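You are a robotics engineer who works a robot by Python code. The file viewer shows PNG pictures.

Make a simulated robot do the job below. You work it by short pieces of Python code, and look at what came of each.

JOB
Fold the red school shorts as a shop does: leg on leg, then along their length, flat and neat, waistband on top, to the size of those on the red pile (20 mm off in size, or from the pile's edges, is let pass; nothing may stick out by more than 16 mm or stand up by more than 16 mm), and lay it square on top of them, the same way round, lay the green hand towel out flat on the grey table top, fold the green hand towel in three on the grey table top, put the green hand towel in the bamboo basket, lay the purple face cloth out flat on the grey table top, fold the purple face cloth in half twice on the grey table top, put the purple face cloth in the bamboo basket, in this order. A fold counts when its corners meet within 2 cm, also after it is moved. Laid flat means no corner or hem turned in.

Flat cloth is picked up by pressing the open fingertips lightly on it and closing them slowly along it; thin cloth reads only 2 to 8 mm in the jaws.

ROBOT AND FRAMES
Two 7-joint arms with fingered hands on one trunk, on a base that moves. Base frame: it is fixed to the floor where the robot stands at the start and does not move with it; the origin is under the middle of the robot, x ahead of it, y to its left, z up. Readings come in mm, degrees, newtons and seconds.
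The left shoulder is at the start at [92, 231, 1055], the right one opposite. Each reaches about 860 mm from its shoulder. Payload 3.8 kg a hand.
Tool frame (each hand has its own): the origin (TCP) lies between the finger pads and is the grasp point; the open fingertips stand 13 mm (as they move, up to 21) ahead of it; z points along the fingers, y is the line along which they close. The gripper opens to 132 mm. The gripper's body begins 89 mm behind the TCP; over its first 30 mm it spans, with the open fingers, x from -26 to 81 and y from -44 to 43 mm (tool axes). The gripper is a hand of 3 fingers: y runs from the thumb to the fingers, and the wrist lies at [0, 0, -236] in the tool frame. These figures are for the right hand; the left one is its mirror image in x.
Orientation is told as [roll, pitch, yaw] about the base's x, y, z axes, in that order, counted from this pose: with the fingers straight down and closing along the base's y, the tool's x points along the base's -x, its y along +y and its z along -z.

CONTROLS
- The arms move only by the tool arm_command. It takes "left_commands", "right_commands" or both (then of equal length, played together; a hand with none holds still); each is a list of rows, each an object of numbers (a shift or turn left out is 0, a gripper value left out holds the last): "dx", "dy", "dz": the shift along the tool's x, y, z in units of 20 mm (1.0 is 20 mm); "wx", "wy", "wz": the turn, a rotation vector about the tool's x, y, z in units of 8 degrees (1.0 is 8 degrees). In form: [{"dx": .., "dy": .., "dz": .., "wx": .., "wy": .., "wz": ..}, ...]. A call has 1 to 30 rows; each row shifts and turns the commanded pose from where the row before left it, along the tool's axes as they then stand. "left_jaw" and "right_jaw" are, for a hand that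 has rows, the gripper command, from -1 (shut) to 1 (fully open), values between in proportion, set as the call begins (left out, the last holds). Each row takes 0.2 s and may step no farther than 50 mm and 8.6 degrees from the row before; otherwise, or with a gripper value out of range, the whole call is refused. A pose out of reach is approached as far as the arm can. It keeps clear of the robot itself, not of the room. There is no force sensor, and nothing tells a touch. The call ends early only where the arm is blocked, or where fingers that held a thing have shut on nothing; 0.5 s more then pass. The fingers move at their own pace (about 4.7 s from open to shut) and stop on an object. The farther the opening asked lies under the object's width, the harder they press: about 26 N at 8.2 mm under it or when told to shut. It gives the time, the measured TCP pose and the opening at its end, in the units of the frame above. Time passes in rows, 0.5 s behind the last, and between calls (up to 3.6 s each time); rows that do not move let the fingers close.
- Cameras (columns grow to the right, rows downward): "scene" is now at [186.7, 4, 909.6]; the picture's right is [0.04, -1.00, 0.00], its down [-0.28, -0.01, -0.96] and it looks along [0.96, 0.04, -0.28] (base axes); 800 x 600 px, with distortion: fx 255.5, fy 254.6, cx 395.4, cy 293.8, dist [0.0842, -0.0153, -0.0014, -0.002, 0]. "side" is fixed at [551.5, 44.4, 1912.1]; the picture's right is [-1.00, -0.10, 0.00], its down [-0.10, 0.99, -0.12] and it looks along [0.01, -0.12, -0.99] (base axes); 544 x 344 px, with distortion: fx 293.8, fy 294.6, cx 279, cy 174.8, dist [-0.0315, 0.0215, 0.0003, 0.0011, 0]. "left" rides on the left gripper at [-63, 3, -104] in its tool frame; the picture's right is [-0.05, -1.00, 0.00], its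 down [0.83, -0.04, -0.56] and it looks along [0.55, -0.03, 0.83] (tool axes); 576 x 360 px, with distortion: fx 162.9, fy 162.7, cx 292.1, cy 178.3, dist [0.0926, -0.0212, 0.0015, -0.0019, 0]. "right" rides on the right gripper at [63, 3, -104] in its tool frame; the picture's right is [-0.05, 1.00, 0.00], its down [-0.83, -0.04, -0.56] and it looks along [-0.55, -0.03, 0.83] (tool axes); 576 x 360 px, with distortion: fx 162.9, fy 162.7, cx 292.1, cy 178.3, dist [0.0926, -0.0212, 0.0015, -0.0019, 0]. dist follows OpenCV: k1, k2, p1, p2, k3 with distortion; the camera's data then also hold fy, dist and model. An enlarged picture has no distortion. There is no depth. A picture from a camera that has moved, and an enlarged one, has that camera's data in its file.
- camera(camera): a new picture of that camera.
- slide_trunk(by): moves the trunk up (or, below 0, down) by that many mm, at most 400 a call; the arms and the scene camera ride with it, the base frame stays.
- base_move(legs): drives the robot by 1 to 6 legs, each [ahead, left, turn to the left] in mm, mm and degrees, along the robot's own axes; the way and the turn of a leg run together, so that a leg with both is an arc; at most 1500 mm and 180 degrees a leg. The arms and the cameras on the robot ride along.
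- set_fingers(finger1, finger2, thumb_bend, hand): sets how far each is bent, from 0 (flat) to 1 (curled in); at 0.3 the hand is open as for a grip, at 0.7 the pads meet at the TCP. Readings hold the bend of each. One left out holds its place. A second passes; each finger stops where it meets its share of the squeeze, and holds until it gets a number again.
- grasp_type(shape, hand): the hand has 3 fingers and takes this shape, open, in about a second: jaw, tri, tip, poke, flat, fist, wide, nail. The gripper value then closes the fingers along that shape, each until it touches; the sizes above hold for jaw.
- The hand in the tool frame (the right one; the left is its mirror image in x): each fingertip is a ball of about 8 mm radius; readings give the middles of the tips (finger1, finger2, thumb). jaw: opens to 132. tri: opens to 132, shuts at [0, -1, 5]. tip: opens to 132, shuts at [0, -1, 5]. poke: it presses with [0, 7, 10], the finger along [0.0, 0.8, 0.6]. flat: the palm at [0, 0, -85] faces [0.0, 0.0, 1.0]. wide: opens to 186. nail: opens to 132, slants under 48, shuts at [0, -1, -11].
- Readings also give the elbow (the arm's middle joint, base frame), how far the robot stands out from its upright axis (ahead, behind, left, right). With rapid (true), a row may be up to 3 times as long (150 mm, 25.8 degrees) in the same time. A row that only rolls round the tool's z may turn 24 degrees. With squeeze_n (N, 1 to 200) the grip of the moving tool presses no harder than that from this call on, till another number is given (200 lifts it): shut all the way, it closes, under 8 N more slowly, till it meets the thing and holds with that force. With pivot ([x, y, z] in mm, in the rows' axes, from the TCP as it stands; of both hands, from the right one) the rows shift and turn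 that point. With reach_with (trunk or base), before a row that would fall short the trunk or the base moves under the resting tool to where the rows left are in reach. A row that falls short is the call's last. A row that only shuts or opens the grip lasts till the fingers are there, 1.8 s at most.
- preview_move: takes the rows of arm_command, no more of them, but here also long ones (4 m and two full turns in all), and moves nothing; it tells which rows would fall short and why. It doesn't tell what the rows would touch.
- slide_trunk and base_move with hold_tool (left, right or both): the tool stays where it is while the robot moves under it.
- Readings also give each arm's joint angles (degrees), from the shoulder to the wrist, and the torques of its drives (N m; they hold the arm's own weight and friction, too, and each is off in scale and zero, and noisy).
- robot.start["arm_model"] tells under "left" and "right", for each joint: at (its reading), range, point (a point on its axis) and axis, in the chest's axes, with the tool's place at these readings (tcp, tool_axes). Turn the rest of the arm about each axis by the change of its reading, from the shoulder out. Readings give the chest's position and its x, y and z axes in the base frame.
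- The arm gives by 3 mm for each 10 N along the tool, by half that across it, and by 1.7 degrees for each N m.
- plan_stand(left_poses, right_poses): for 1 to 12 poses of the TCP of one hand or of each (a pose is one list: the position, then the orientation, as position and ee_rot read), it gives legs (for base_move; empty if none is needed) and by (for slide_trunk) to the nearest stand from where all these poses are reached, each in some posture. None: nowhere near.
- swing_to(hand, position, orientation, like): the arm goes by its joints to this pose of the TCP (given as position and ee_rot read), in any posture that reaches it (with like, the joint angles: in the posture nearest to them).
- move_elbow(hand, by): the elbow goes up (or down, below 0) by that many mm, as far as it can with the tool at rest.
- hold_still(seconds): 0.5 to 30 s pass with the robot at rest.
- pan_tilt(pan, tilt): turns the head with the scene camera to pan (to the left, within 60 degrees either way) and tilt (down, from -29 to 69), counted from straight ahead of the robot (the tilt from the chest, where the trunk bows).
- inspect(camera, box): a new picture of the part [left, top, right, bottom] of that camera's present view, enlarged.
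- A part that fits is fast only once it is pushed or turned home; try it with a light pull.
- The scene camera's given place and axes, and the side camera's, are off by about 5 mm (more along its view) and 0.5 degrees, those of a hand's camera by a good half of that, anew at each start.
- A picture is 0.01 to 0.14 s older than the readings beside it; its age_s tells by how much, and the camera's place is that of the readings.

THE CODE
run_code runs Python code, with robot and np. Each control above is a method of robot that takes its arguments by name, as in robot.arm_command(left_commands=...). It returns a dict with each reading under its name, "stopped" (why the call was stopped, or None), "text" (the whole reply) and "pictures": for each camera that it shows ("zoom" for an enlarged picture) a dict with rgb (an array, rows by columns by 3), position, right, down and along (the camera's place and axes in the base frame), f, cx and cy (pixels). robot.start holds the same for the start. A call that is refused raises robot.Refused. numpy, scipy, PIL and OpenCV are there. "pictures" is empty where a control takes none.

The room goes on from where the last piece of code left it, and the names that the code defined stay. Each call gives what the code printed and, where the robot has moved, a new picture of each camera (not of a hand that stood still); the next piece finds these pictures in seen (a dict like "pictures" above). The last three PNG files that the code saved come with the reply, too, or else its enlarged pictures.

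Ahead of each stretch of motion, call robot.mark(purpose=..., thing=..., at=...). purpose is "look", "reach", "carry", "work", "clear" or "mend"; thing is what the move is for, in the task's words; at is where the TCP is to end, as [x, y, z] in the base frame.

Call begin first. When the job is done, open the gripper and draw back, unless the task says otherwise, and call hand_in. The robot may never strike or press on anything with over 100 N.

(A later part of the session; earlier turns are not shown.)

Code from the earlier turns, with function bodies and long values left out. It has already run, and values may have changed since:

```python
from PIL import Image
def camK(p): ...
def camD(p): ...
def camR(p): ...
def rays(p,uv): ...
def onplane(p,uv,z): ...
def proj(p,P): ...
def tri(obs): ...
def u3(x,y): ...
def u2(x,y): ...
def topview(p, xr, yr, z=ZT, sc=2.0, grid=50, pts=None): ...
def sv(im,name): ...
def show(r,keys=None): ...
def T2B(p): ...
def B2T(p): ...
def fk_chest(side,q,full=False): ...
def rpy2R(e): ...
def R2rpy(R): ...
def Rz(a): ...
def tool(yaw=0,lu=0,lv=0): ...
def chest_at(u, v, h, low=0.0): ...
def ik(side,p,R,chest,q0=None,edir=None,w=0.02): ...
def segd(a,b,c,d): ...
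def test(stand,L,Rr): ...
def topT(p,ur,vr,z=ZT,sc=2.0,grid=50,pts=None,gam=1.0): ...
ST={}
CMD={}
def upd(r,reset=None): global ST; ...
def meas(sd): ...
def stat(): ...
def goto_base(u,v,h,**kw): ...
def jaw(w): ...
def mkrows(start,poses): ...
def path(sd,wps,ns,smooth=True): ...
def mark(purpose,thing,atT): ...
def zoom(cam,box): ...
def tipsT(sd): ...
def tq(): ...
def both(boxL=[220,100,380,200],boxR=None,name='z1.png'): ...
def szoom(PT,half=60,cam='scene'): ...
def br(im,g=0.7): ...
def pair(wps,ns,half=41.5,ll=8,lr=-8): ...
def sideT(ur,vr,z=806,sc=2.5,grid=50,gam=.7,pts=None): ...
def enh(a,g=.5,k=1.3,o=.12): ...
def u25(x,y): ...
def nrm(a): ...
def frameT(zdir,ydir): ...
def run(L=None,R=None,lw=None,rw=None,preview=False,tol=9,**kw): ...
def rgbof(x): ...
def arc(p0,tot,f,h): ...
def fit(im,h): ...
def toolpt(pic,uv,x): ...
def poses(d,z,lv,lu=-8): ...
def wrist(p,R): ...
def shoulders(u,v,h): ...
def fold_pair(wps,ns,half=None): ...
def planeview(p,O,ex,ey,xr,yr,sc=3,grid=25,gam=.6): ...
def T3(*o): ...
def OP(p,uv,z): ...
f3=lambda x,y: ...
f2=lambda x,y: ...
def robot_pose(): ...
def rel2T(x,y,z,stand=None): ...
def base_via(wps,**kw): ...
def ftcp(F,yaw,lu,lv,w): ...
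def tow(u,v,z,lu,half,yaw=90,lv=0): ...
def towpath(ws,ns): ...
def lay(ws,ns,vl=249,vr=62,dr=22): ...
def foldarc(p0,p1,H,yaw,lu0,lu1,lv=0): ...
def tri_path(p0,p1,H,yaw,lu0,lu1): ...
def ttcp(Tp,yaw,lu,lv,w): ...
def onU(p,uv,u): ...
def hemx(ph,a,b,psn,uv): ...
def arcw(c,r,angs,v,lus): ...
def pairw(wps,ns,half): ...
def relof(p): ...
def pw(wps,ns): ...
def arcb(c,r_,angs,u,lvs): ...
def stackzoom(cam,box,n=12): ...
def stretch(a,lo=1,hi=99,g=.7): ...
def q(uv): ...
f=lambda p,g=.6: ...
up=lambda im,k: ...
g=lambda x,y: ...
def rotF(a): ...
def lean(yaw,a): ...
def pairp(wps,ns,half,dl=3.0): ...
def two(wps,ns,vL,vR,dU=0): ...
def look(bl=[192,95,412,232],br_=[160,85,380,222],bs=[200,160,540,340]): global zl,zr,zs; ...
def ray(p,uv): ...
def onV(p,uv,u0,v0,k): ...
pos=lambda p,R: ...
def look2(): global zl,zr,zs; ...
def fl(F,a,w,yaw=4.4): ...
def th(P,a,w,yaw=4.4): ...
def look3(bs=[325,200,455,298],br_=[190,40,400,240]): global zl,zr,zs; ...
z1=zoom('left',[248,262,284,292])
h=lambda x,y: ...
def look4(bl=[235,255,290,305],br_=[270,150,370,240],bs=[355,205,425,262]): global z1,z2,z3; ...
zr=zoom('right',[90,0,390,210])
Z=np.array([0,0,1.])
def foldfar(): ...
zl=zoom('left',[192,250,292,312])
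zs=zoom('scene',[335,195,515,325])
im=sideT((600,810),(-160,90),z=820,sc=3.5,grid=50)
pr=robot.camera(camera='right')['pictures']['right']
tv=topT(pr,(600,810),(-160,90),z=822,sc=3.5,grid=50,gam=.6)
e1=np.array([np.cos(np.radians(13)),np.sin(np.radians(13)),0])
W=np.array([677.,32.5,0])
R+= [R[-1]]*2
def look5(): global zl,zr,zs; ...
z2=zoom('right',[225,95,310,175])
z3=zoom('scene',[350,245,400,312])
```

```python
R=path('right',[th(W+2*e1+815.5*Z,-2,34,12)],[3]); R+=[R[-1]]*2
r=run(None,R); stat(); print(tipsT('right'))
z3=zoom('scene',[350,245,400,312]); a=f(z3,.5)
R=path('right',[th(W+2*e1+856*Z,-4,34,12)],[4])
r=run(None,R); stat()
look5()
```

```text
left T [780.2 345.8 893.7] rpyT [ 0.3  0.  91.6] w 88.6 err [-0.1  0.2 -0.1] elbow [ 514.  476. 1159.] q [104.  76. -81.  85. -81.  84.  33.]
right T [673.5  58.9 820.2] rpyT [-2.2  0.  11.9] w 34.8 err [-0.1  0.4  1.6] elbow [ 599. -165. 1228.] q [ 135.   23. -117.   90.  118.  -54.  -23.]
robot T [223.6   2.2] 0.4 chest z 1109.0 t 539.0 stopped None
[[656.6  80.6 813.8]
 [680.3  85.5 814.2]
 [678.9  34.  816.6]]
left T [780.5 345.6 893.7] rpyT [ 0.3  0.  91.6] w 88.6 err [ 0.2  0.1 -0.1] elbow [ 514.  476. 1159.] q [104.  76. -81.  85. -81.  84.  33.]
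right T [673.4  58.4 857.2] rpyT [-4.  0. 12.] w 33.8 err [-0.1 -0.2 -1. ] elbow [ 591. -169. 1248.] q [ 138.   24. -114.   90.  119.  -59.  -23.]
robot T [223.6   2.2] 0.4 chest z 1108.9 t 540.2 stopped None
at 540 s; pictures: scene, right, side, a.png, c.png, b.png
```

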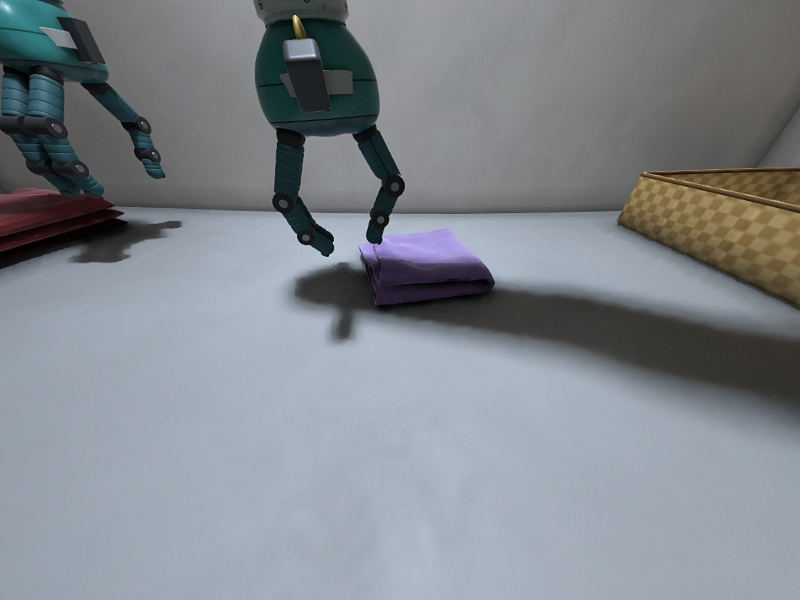

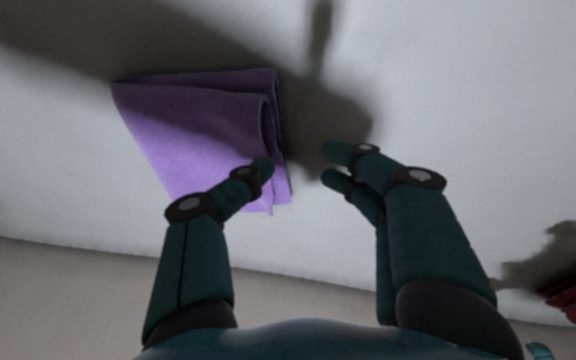

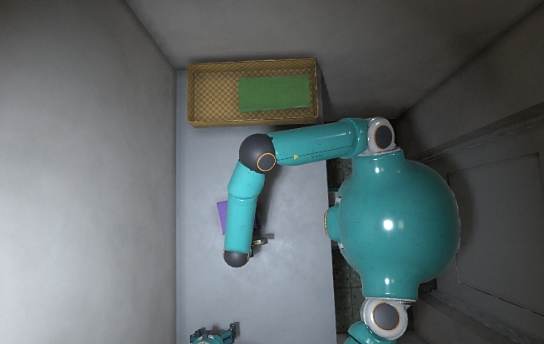

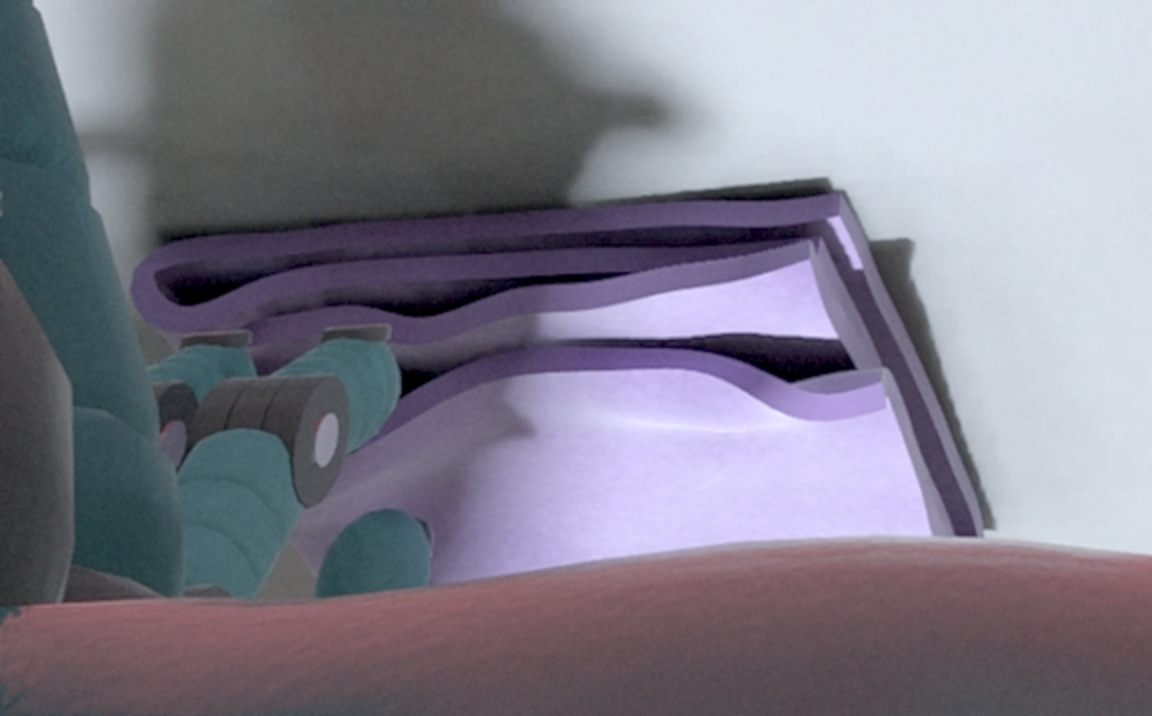

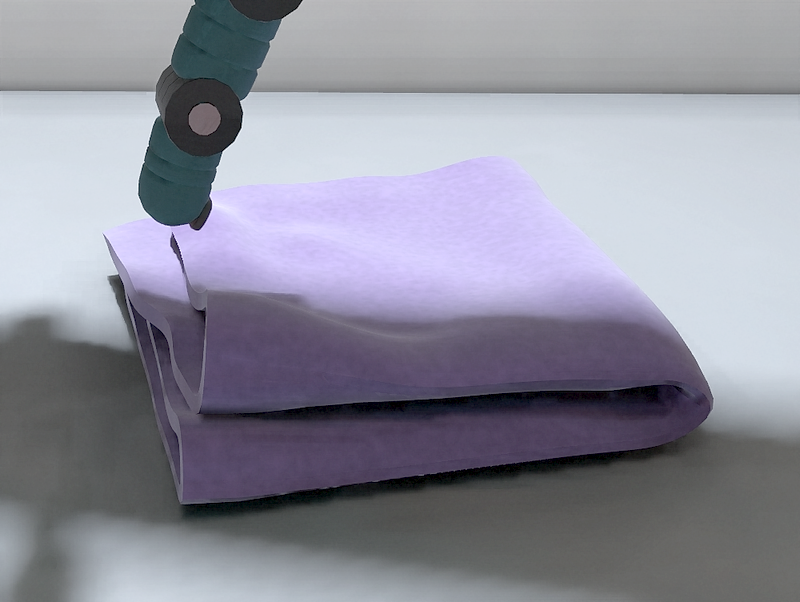

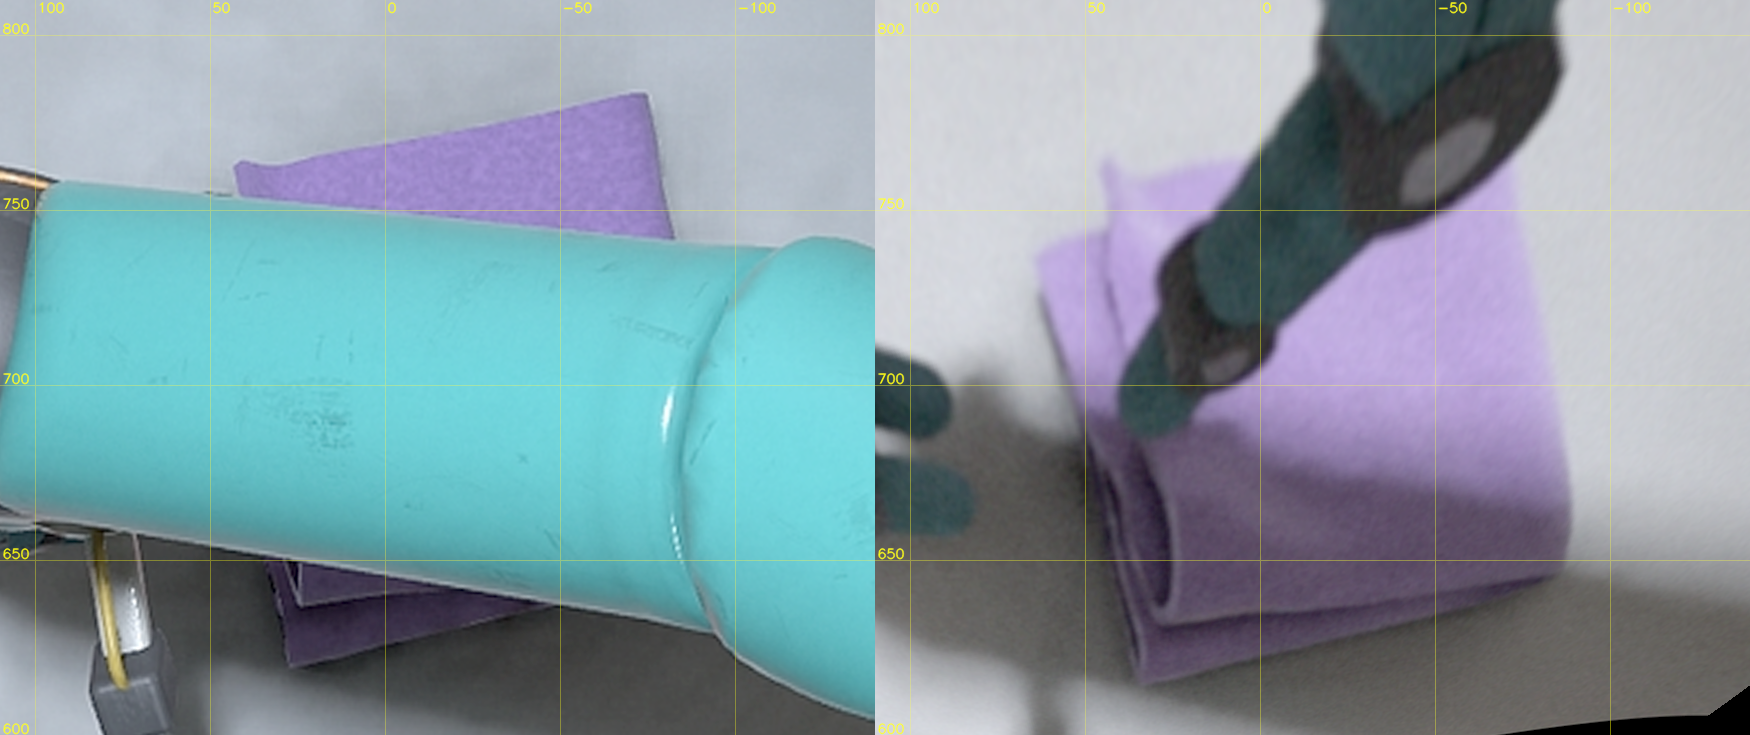

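```python
TP=np.array([727.,47,0])
p_end=th(TP+846*Z,0,58,103)
mark('mend','purple face cloth',th(TP+12*e1+820*Z,0,70,103)[0])
R=path('right',[((680,50,866),lean(57,-2)),((p_end[0][0],p_end[0][1],860),p_end[1]),th(TP+828*Z,0,58,103)],[6,6,3])
r=run(None,R,rw=58); stat(); print(tipsT('right'))
look5()
z2=zoom('right',[170,90,410,240]); sv(np.array(Image.fromarray(f(z2,.5)).resize((1152,716),Image.BICUBIC)),'b.png')
```

```text
left T [780.5 345.6 893.8] rpyT [ 0.3  0.  91.6] w 88.6 err [0.2 0.1 0. ] elbow [ 514.  476. 1160.] q [104.  76. -81.  85. -81.  84.  33.]
right T [690.3  38.5 830.9] rpyT [ -0.1   0.1 103. ] w 57.5 err [ 0.3  0.1 -1.1] elbow [ 614. -220. 1198.] q [ 126.   31. -106.   91.  107.  -62. -113.]
robot T [223.6   2.2] 0.4 chest z 1109.8 t 543.6 stopped None
[[656.7  18.  826.2]
 [651.6  41.9 825.9]
 [727.6  47.  827.3]]
at 544 s; pictures: scene, right, side, a.png, c.png, b.png
```

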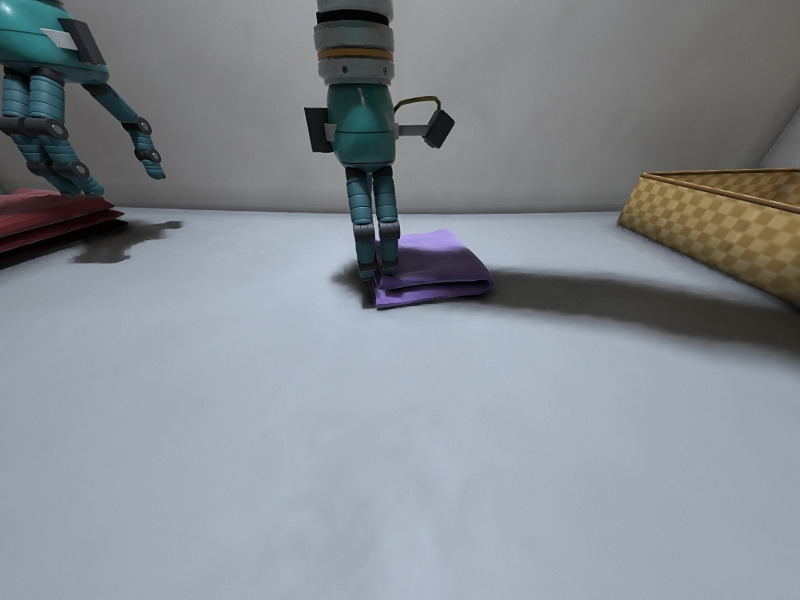

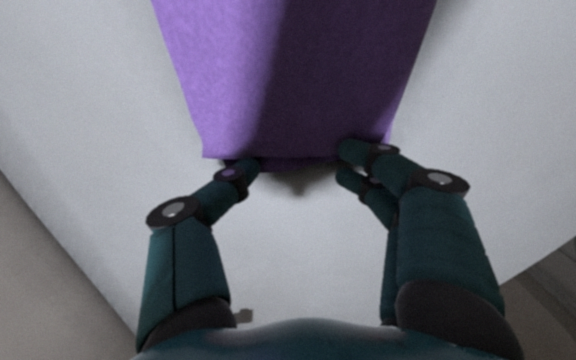

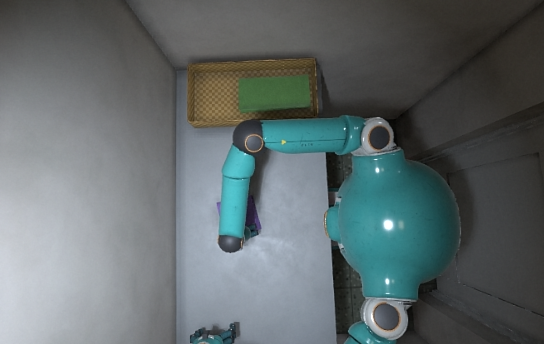

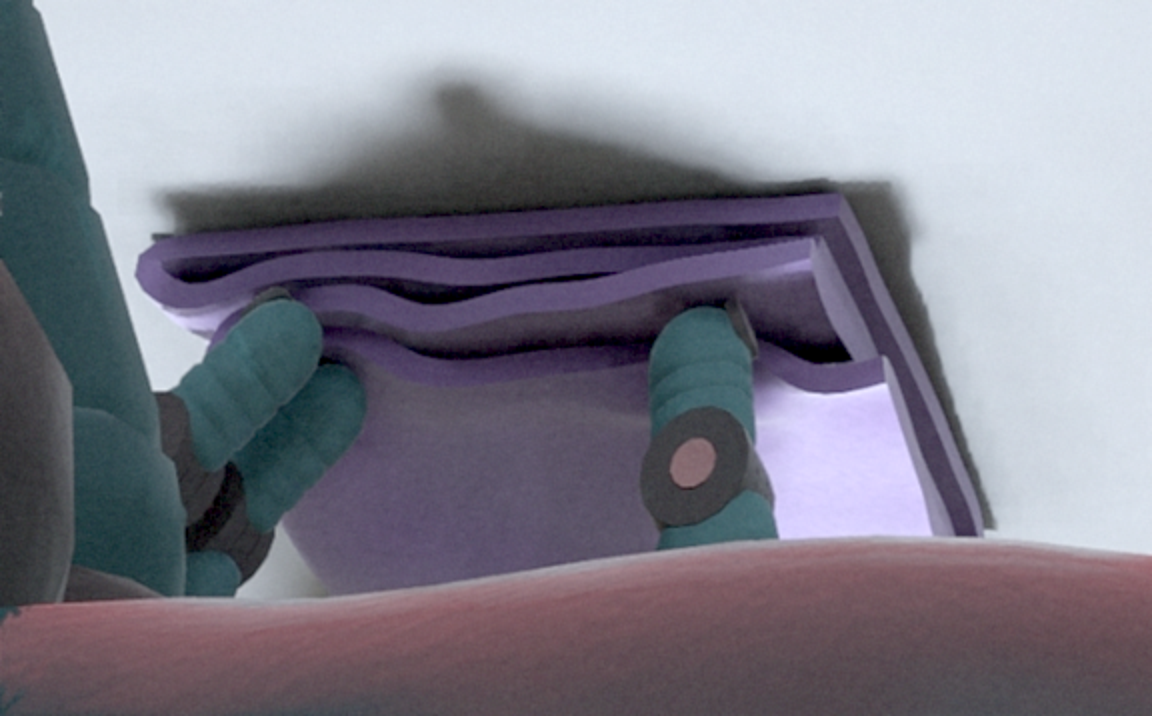

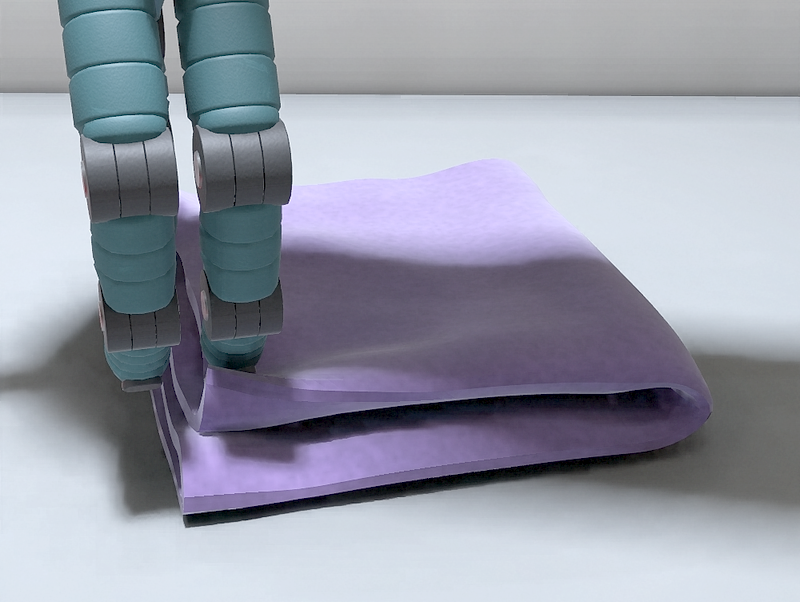

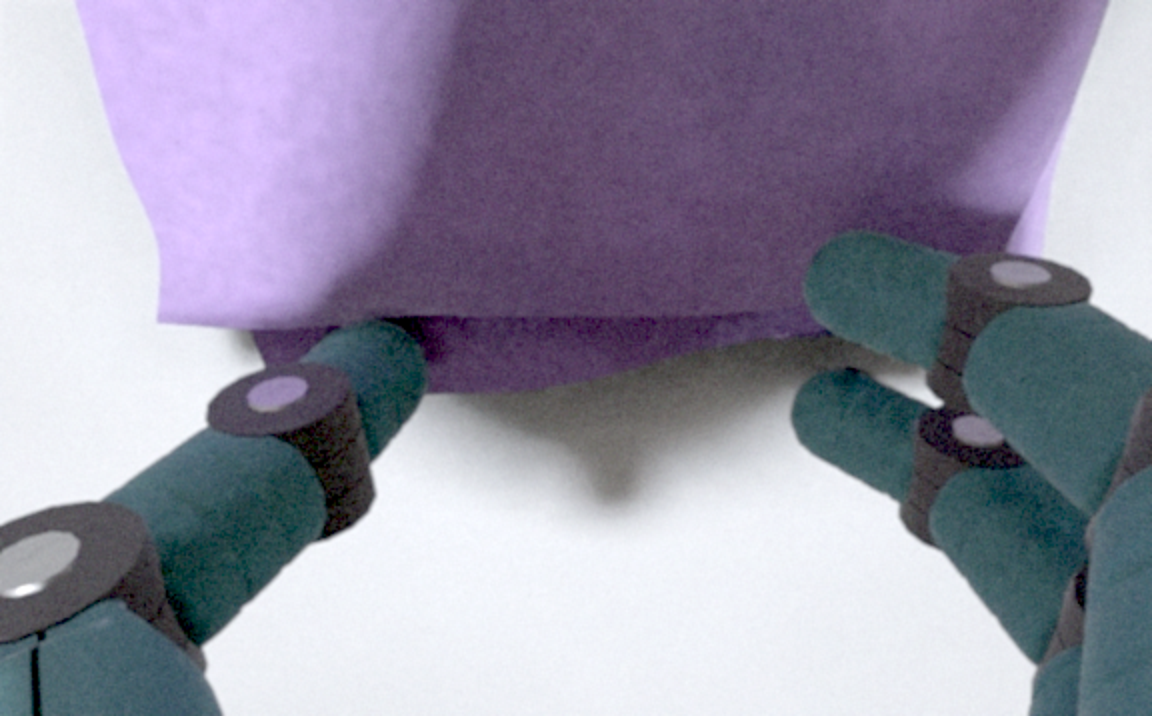

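```python
R=path('right',[th(TP+820.5*Z,-0.5,58,103)],[2]); r=run(None,R); print(tipsT('right'))
R=path('right',[th(TP+11*e1+820.5*Z,-0.5,69,103)],[2]); R+=[R[-1]]
r=run(None,R,rw=69); stat(); print(tipsT('right'))
look5()
z2=zoom('right',[170,90,410,240]); sv(np.array(Image.fromarray(f(z2,.5)).resize((1152,716),Image.BICUBIC)),'b.png')
```

```text
[[656.6  18.3 820.8]
 [651.5  42.1 820.5]
 [727.5  47.2 821.9]]
left T [780.4 345.6 893.6] rpyT [ 0.4  0.  91.6] w 88.6 err [ 0.1 -0.  -0.2] elbow [ 514.  476. 1160.] q [104.  76. -81.  85. -81.  84.  33.]
right T [695.7  40.  825.5] rpyT [  0.    0.1 102.9] w 67.9 err [0.4 0.3 1.4] elbow [ 615. -217. 1191.] q [ 125.   30. -106.   89.  107.  -63. -114.]
robot T [223.6   2.2] 0.4 chest z 1109.8 t 545.4 stopped None
[[657.7  18.5 820.3]
 [654.4  42.5 820. ]
 [738.7  50.1 821.4]]
at 546 s; pictures: scene, right, side, a.png, c.png, b.png
```

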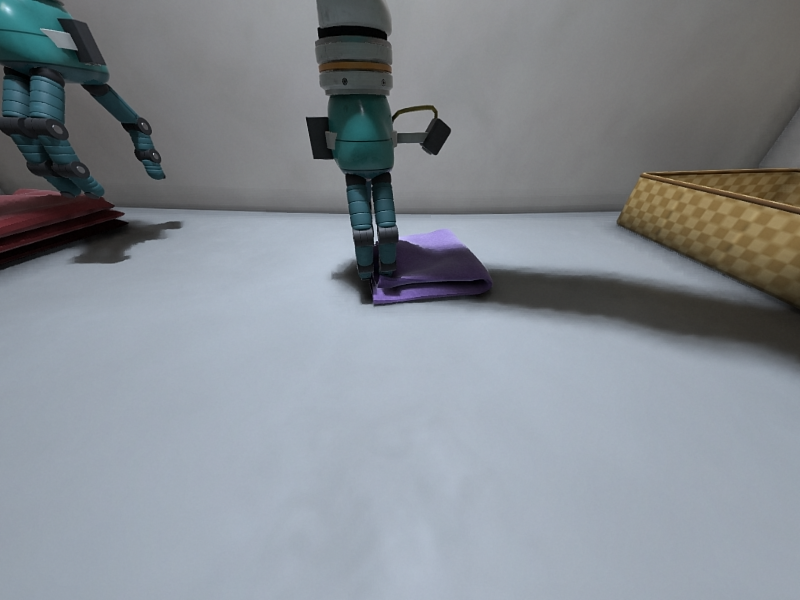

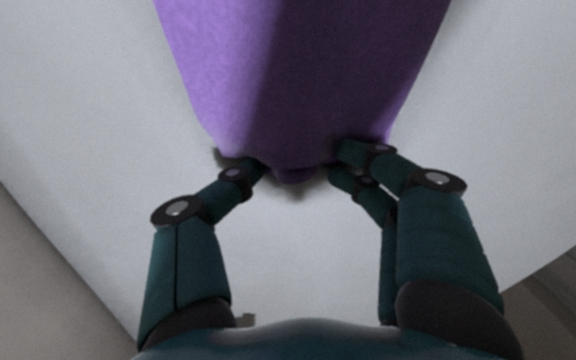

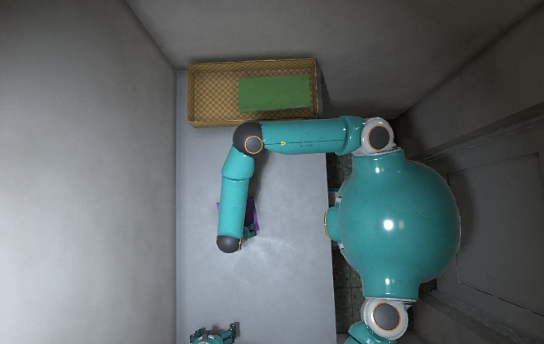

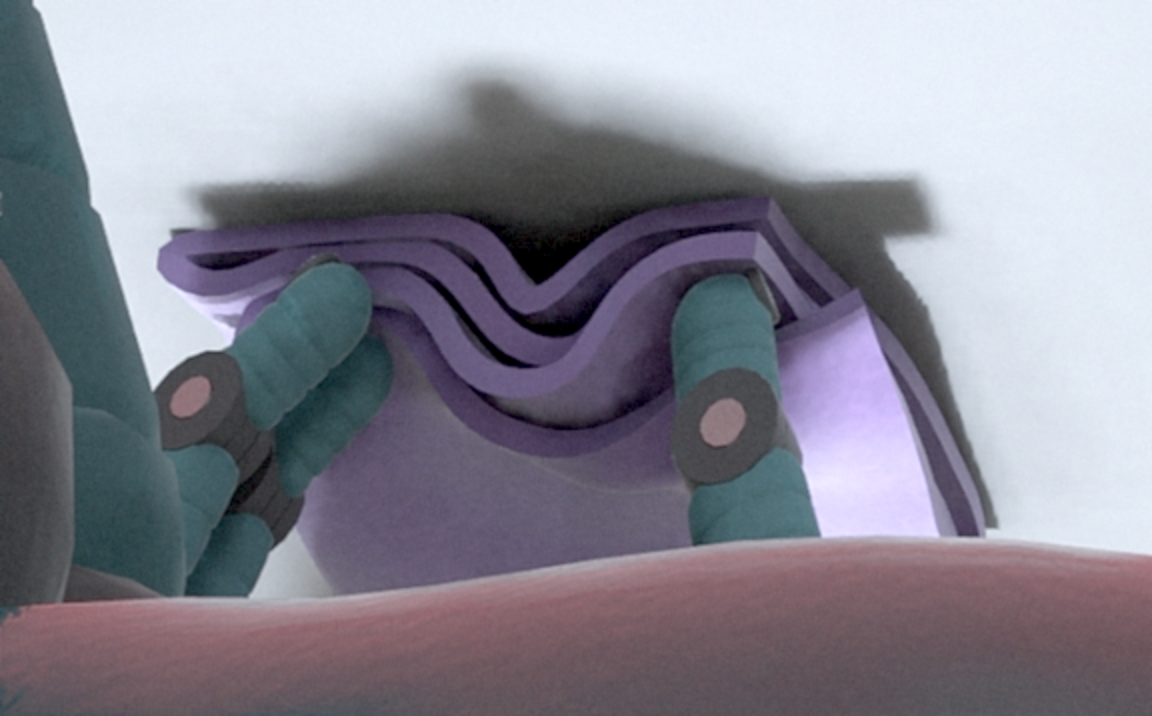

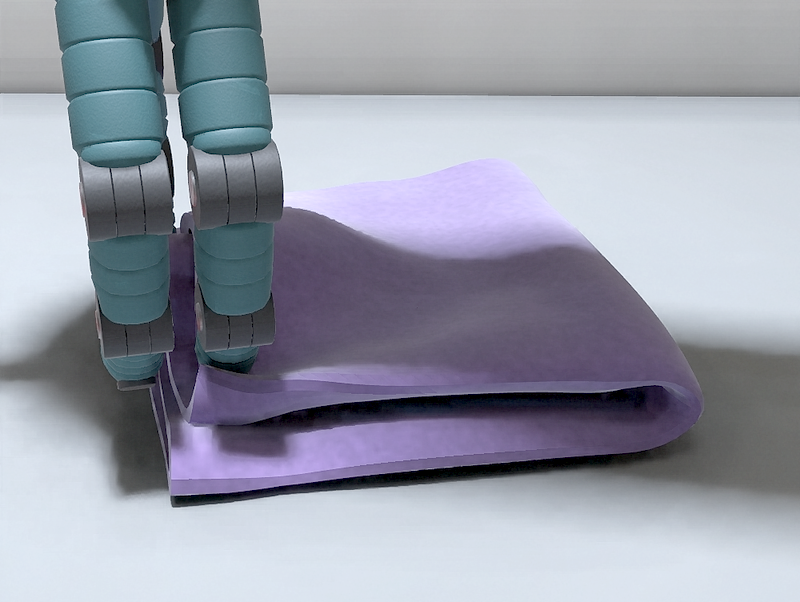

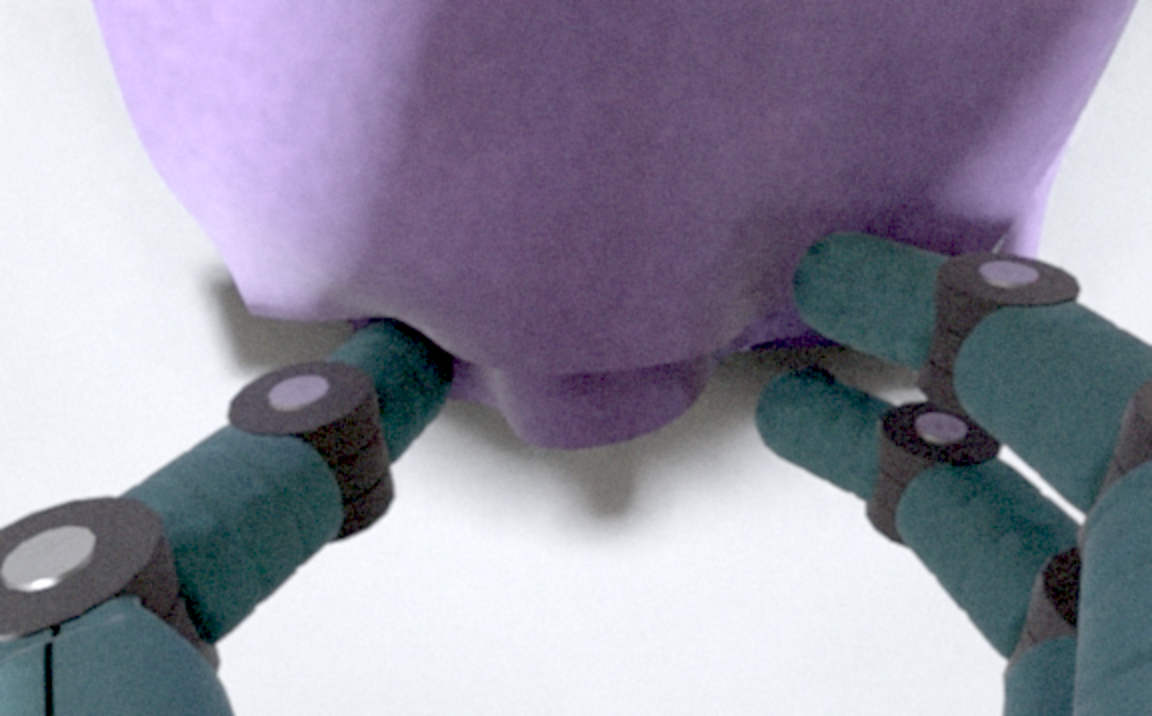

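```python
print(ST['right_bend'],ST['right_fingertips'])
p=B2T(CMD['right'][0])
R=path('right',[(p+40*Z,None)],[4])
r=run(None,R); stat(); print(tipsT('right'),ST['right_bend'])
look5()
z2=zoom('right',[170,90,410,240]); sv(np.array(Image.fromarray(f(z2,.5)).resize((1152,716),Image.BICUBIC)),'b.png')
```

```text
[0.49, 0.5, 0.49] [[12.4, 41.9, 5.2], [-11.7, 39.7, 5.5], [-0.3, -44.1, 4.1]]
left T [780.5 345.7 893.8] rpyT [ 0.3  0.  91.6] w 88.6 err [0.2 0.2 0. ] elbow [ 514.  476. 1160.] q [104.  76. -81.  85. -81.  84.  33.]
right T [695.2  39.9 863.6] rpyT [ -0.2   0.1 103. ] w 67.8 err [-0.1  0.3 -0.5] elbow [ 610. -225. 1211.] q [ 128.   33. -103.   90.  109.  -66. -115.]
robot T [223.6   2.2] 0.4 chest z 1109.8 t 547.2 stopped None
[[657.2  18.4 858.3]
 [652.1  42.  858.5]
 [737.6  49.9 859.7]] [0.5, 0.49, 0.49]
at 547 s; pictures: scene, right, side, a.png, c.png, b.png
```

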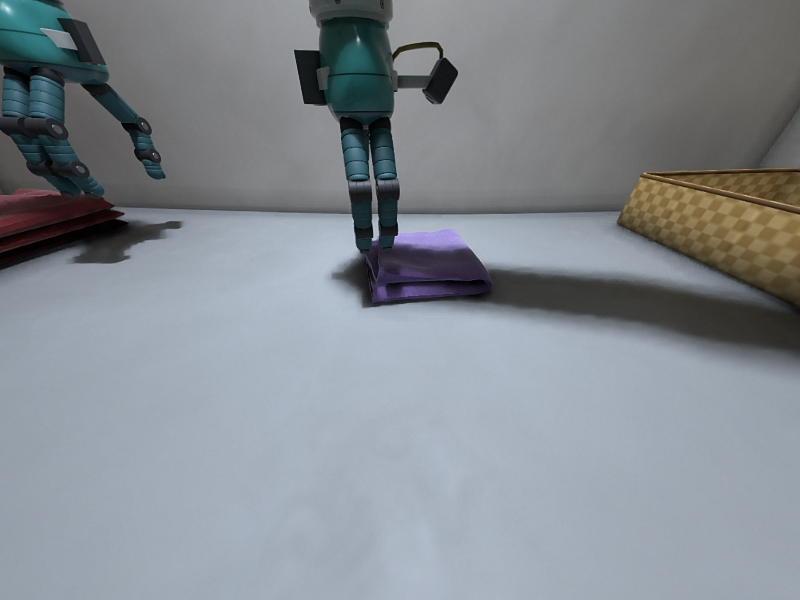

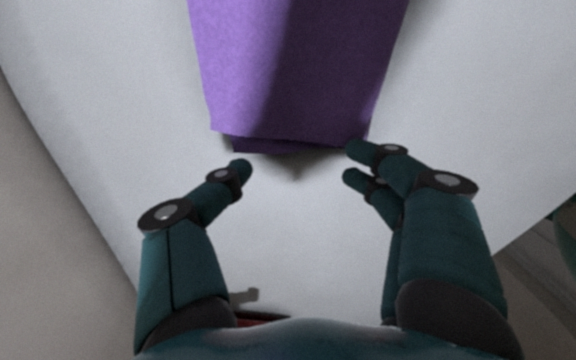

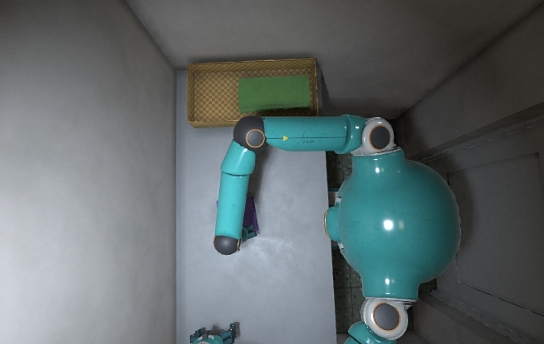

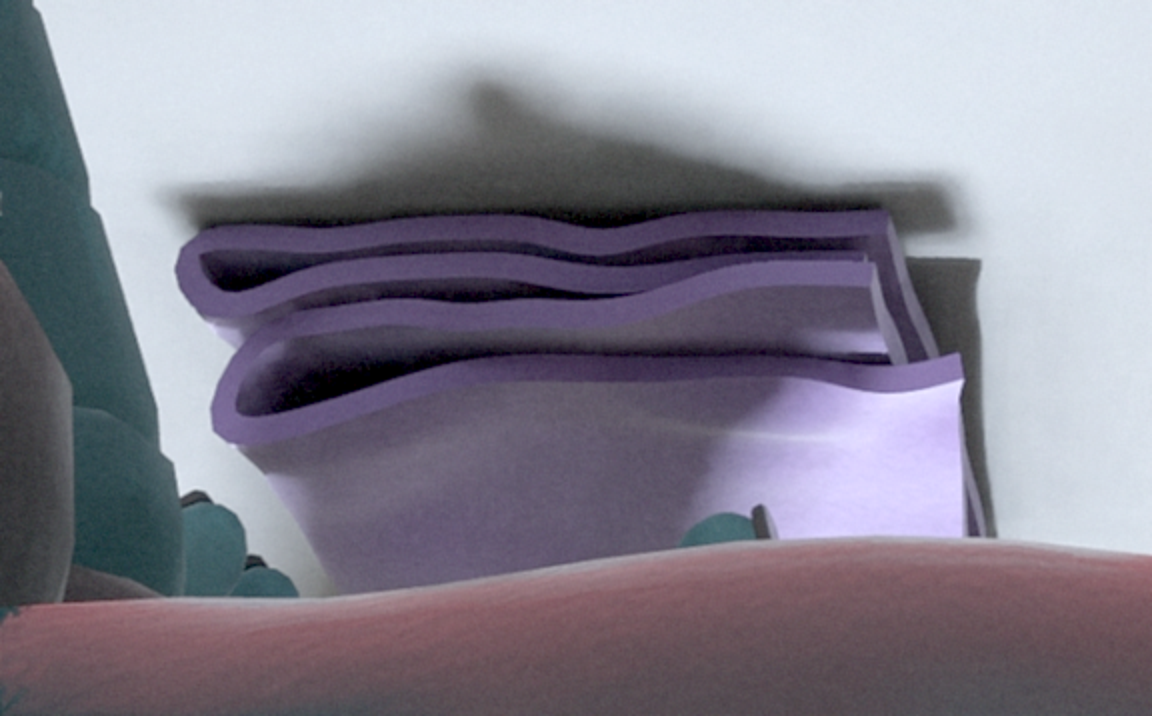

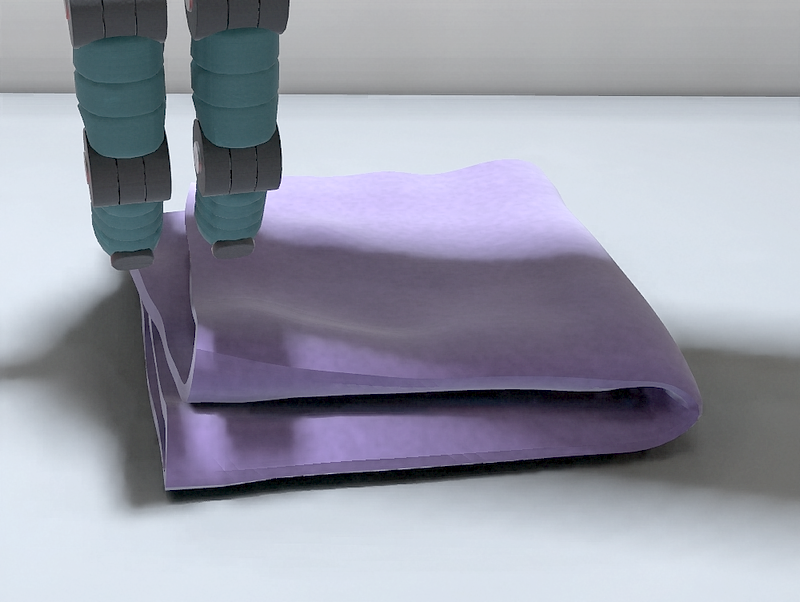

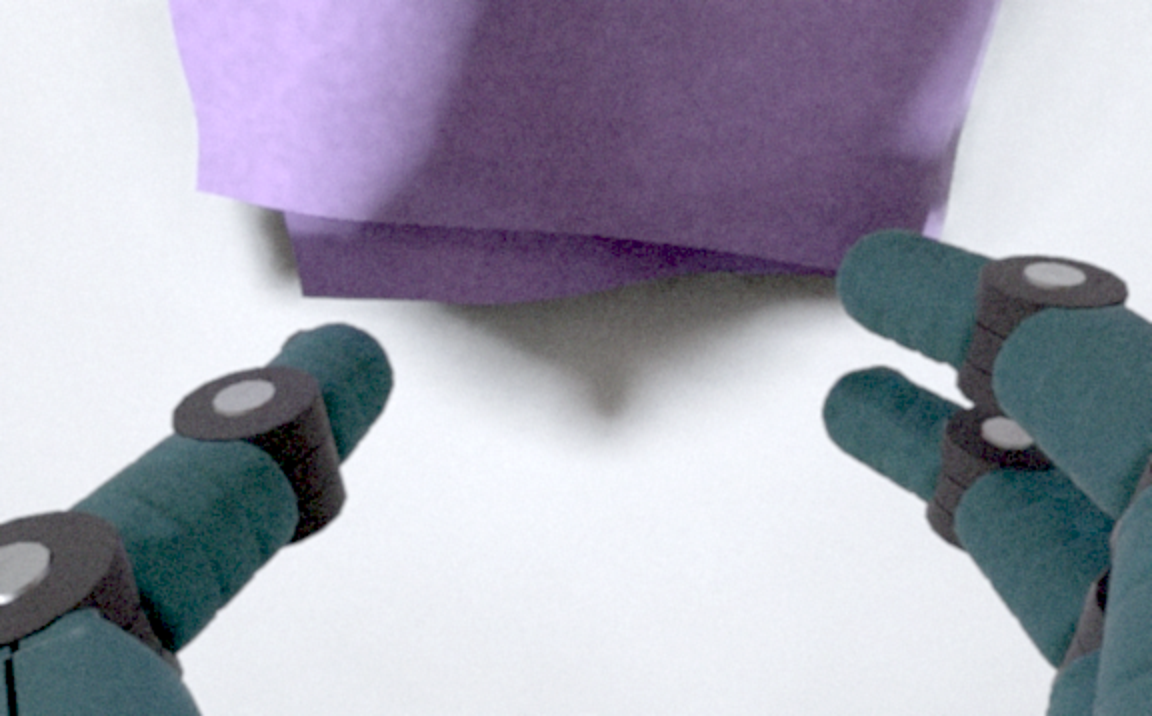

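```python
BR=T3((zl,h(961,380)),(z2,h(198,190))); TR=T3((zl,h(871,287)),(z2,h(302,296)))
print('BR',BR,'TR',TR,'BL',OP(zl,h(888,210),804.5),'nose bottom',OP(zl,h(200,226),806))
im=sideT((600,810),(-140,110),z=820,sc=3.5,grid=50)
tv=topT(zr,(600,810),(-140,110),z=820,sc=3.5,grid=50,gam=.6)
sv(np.hstack([im,tv]),'b.png')
```

```text
BR (array([770.,  35., 825.]), [2.2, 2.2]) TR (array([753.,  55., 820.]), [2.3, 2.3]) BL [[756.7  50.6 804.5]] nose bottom [[631.   36.4 806. ]]
at 547 s; pictures: b.png
```

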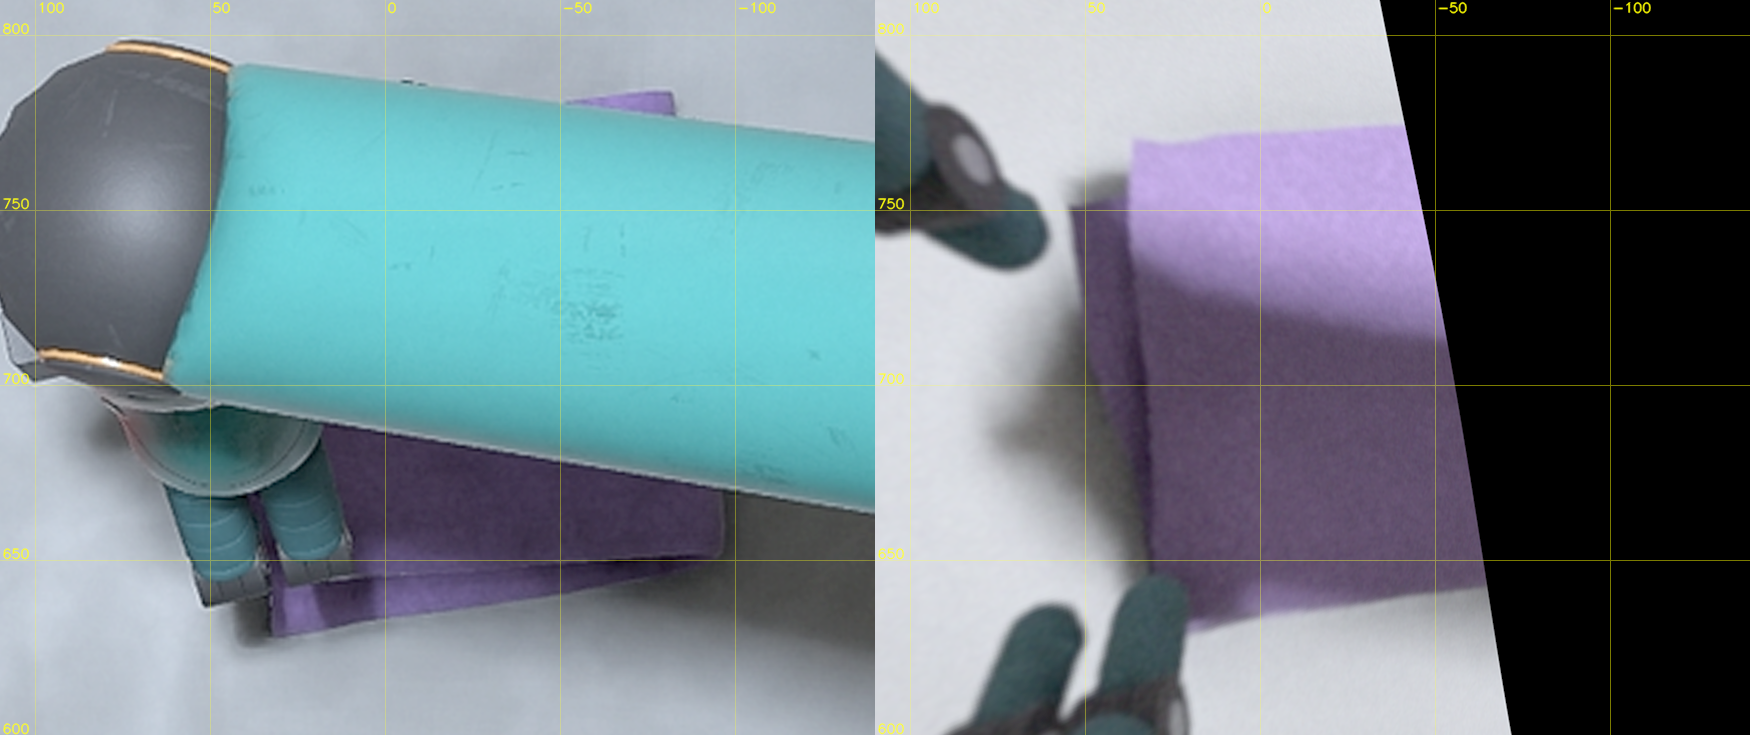

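```python
e1=np.array([np.cos(np.radians(8)),np.sin(np.radians(8)),0]); e2=np.array([-e1[1],e1[0],0])
PL=np.array([742.,48,0]); PR=np.array([656.5,19,0])
mark('mend','purple face cloth',th(PR+826*Z,-10,42,98)[0])
R=path('right',[th(PR+856*Z,-10,42,98)],[6])
L=path('left',[((757,200,885),tool(48,0,0)),th(PL+4*e2+856*Z,-3,42,8),th(PL+836*Z,-3,42,8)],[6,6,3])
run(L,R,preview=True)
test((223.6,2.2,0.4),th(PL+822*Z,-3,42,8),th(PR+826*Z,-10,42,98))
```

```text
left_commands 15 rows, max step 27 mm 7.3 deg
right_commands 15 rows, max step 12 mm 1.8 deg
every row is in reach
left fingertips at the last pose, as now bent (base frame): [[717.0, 234.0, 830.0], [694.0, 227.0, 830.0], [735.0, 128.0, 837.0]]
right fingertips at the last pose, as now bent (base frame): [[583.0, 79.0, 842.0], [576.0, 102.0, 842.0], [660.0, 114.0, 858.0]]
  left err 0.1 [ 101.   34. -108.   78.  -74.   56.  -25.] elbow [ 576.  294. 1210.] wrist [ 736.   90. 1061.] headdist 382
  right err 0.1 [ 105.   29. -108.  105.   78.  -56.  -85.] elbow [ 582. -239. 1225.] wrist [ 586.    9. 1058.] headdist 258
  armdist 128
at 547 s; pictures: scene, side
```

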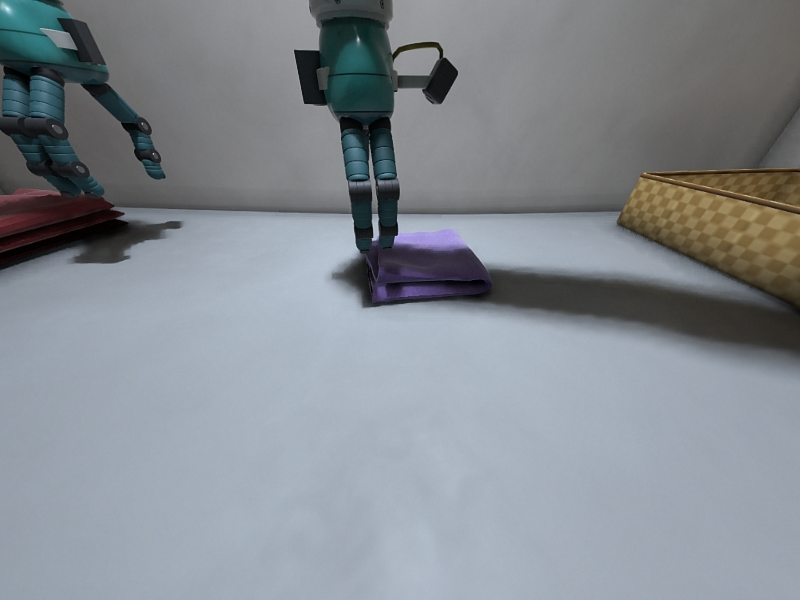

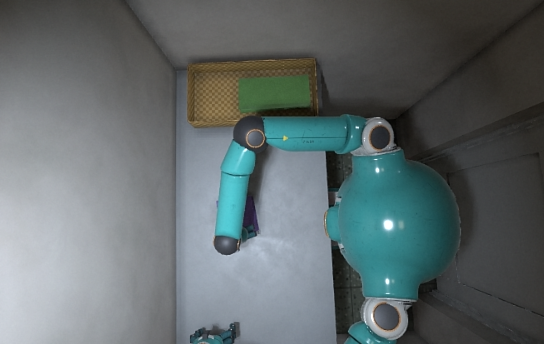

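```python
r=run(L,R,lw=42,rw=42); stat(); print(tipsT('left'),tipsT('right'))
def look6():
    global zl,zs,zr
    zl=zoom('left',[200,70,420,240]); sv(np.array(Image.fromarray(f(zl,.5)).resize((1152,716),Image.BICUBIC)),'a.png')
    zs=zoom('scene',[325,205,465,320]); sv(f(zs,.5),'c.png')
    zr=zoom('right',[130,90,370,240]); sv(np.array(Image.fromarray(f(zr,.5)).resize((1152,716),Image.BICUBIC)),'b.png')
look6()
```

```text
left T [737.8  77.8 837.4] rpyT [-3.1  0.   8.1] w 41.8 err [ 0.  -0.1 -1. ] elbow [ 599.  353. 1114.] q [104.  48. -80.  94. -89.  79. -14.]
right T [626.6  15.2 853.8] rpyT [-10.   -0.1  98.3] w 41.5 err [ 0.1  0.4 -0.9] elbow [ 595. -238. 1255.] q [ 136.   37. -110.  117.   91.  -55.  -82.]
robot T [223.6   2.2] 0.4 chest z 1109.9 t 550.6 stopped None
[[745.9 107.8 831.5]
 [721.9 104.3 830.7]
 [742.2  48.5 835.1]] [[601.7  -0.7 844.5]
 [597.9  24.  844.1]
 [656.5  19.8 855.4]]
at 551 s; pictures: scene, right, left, side, a.png, c.png, b.png
```

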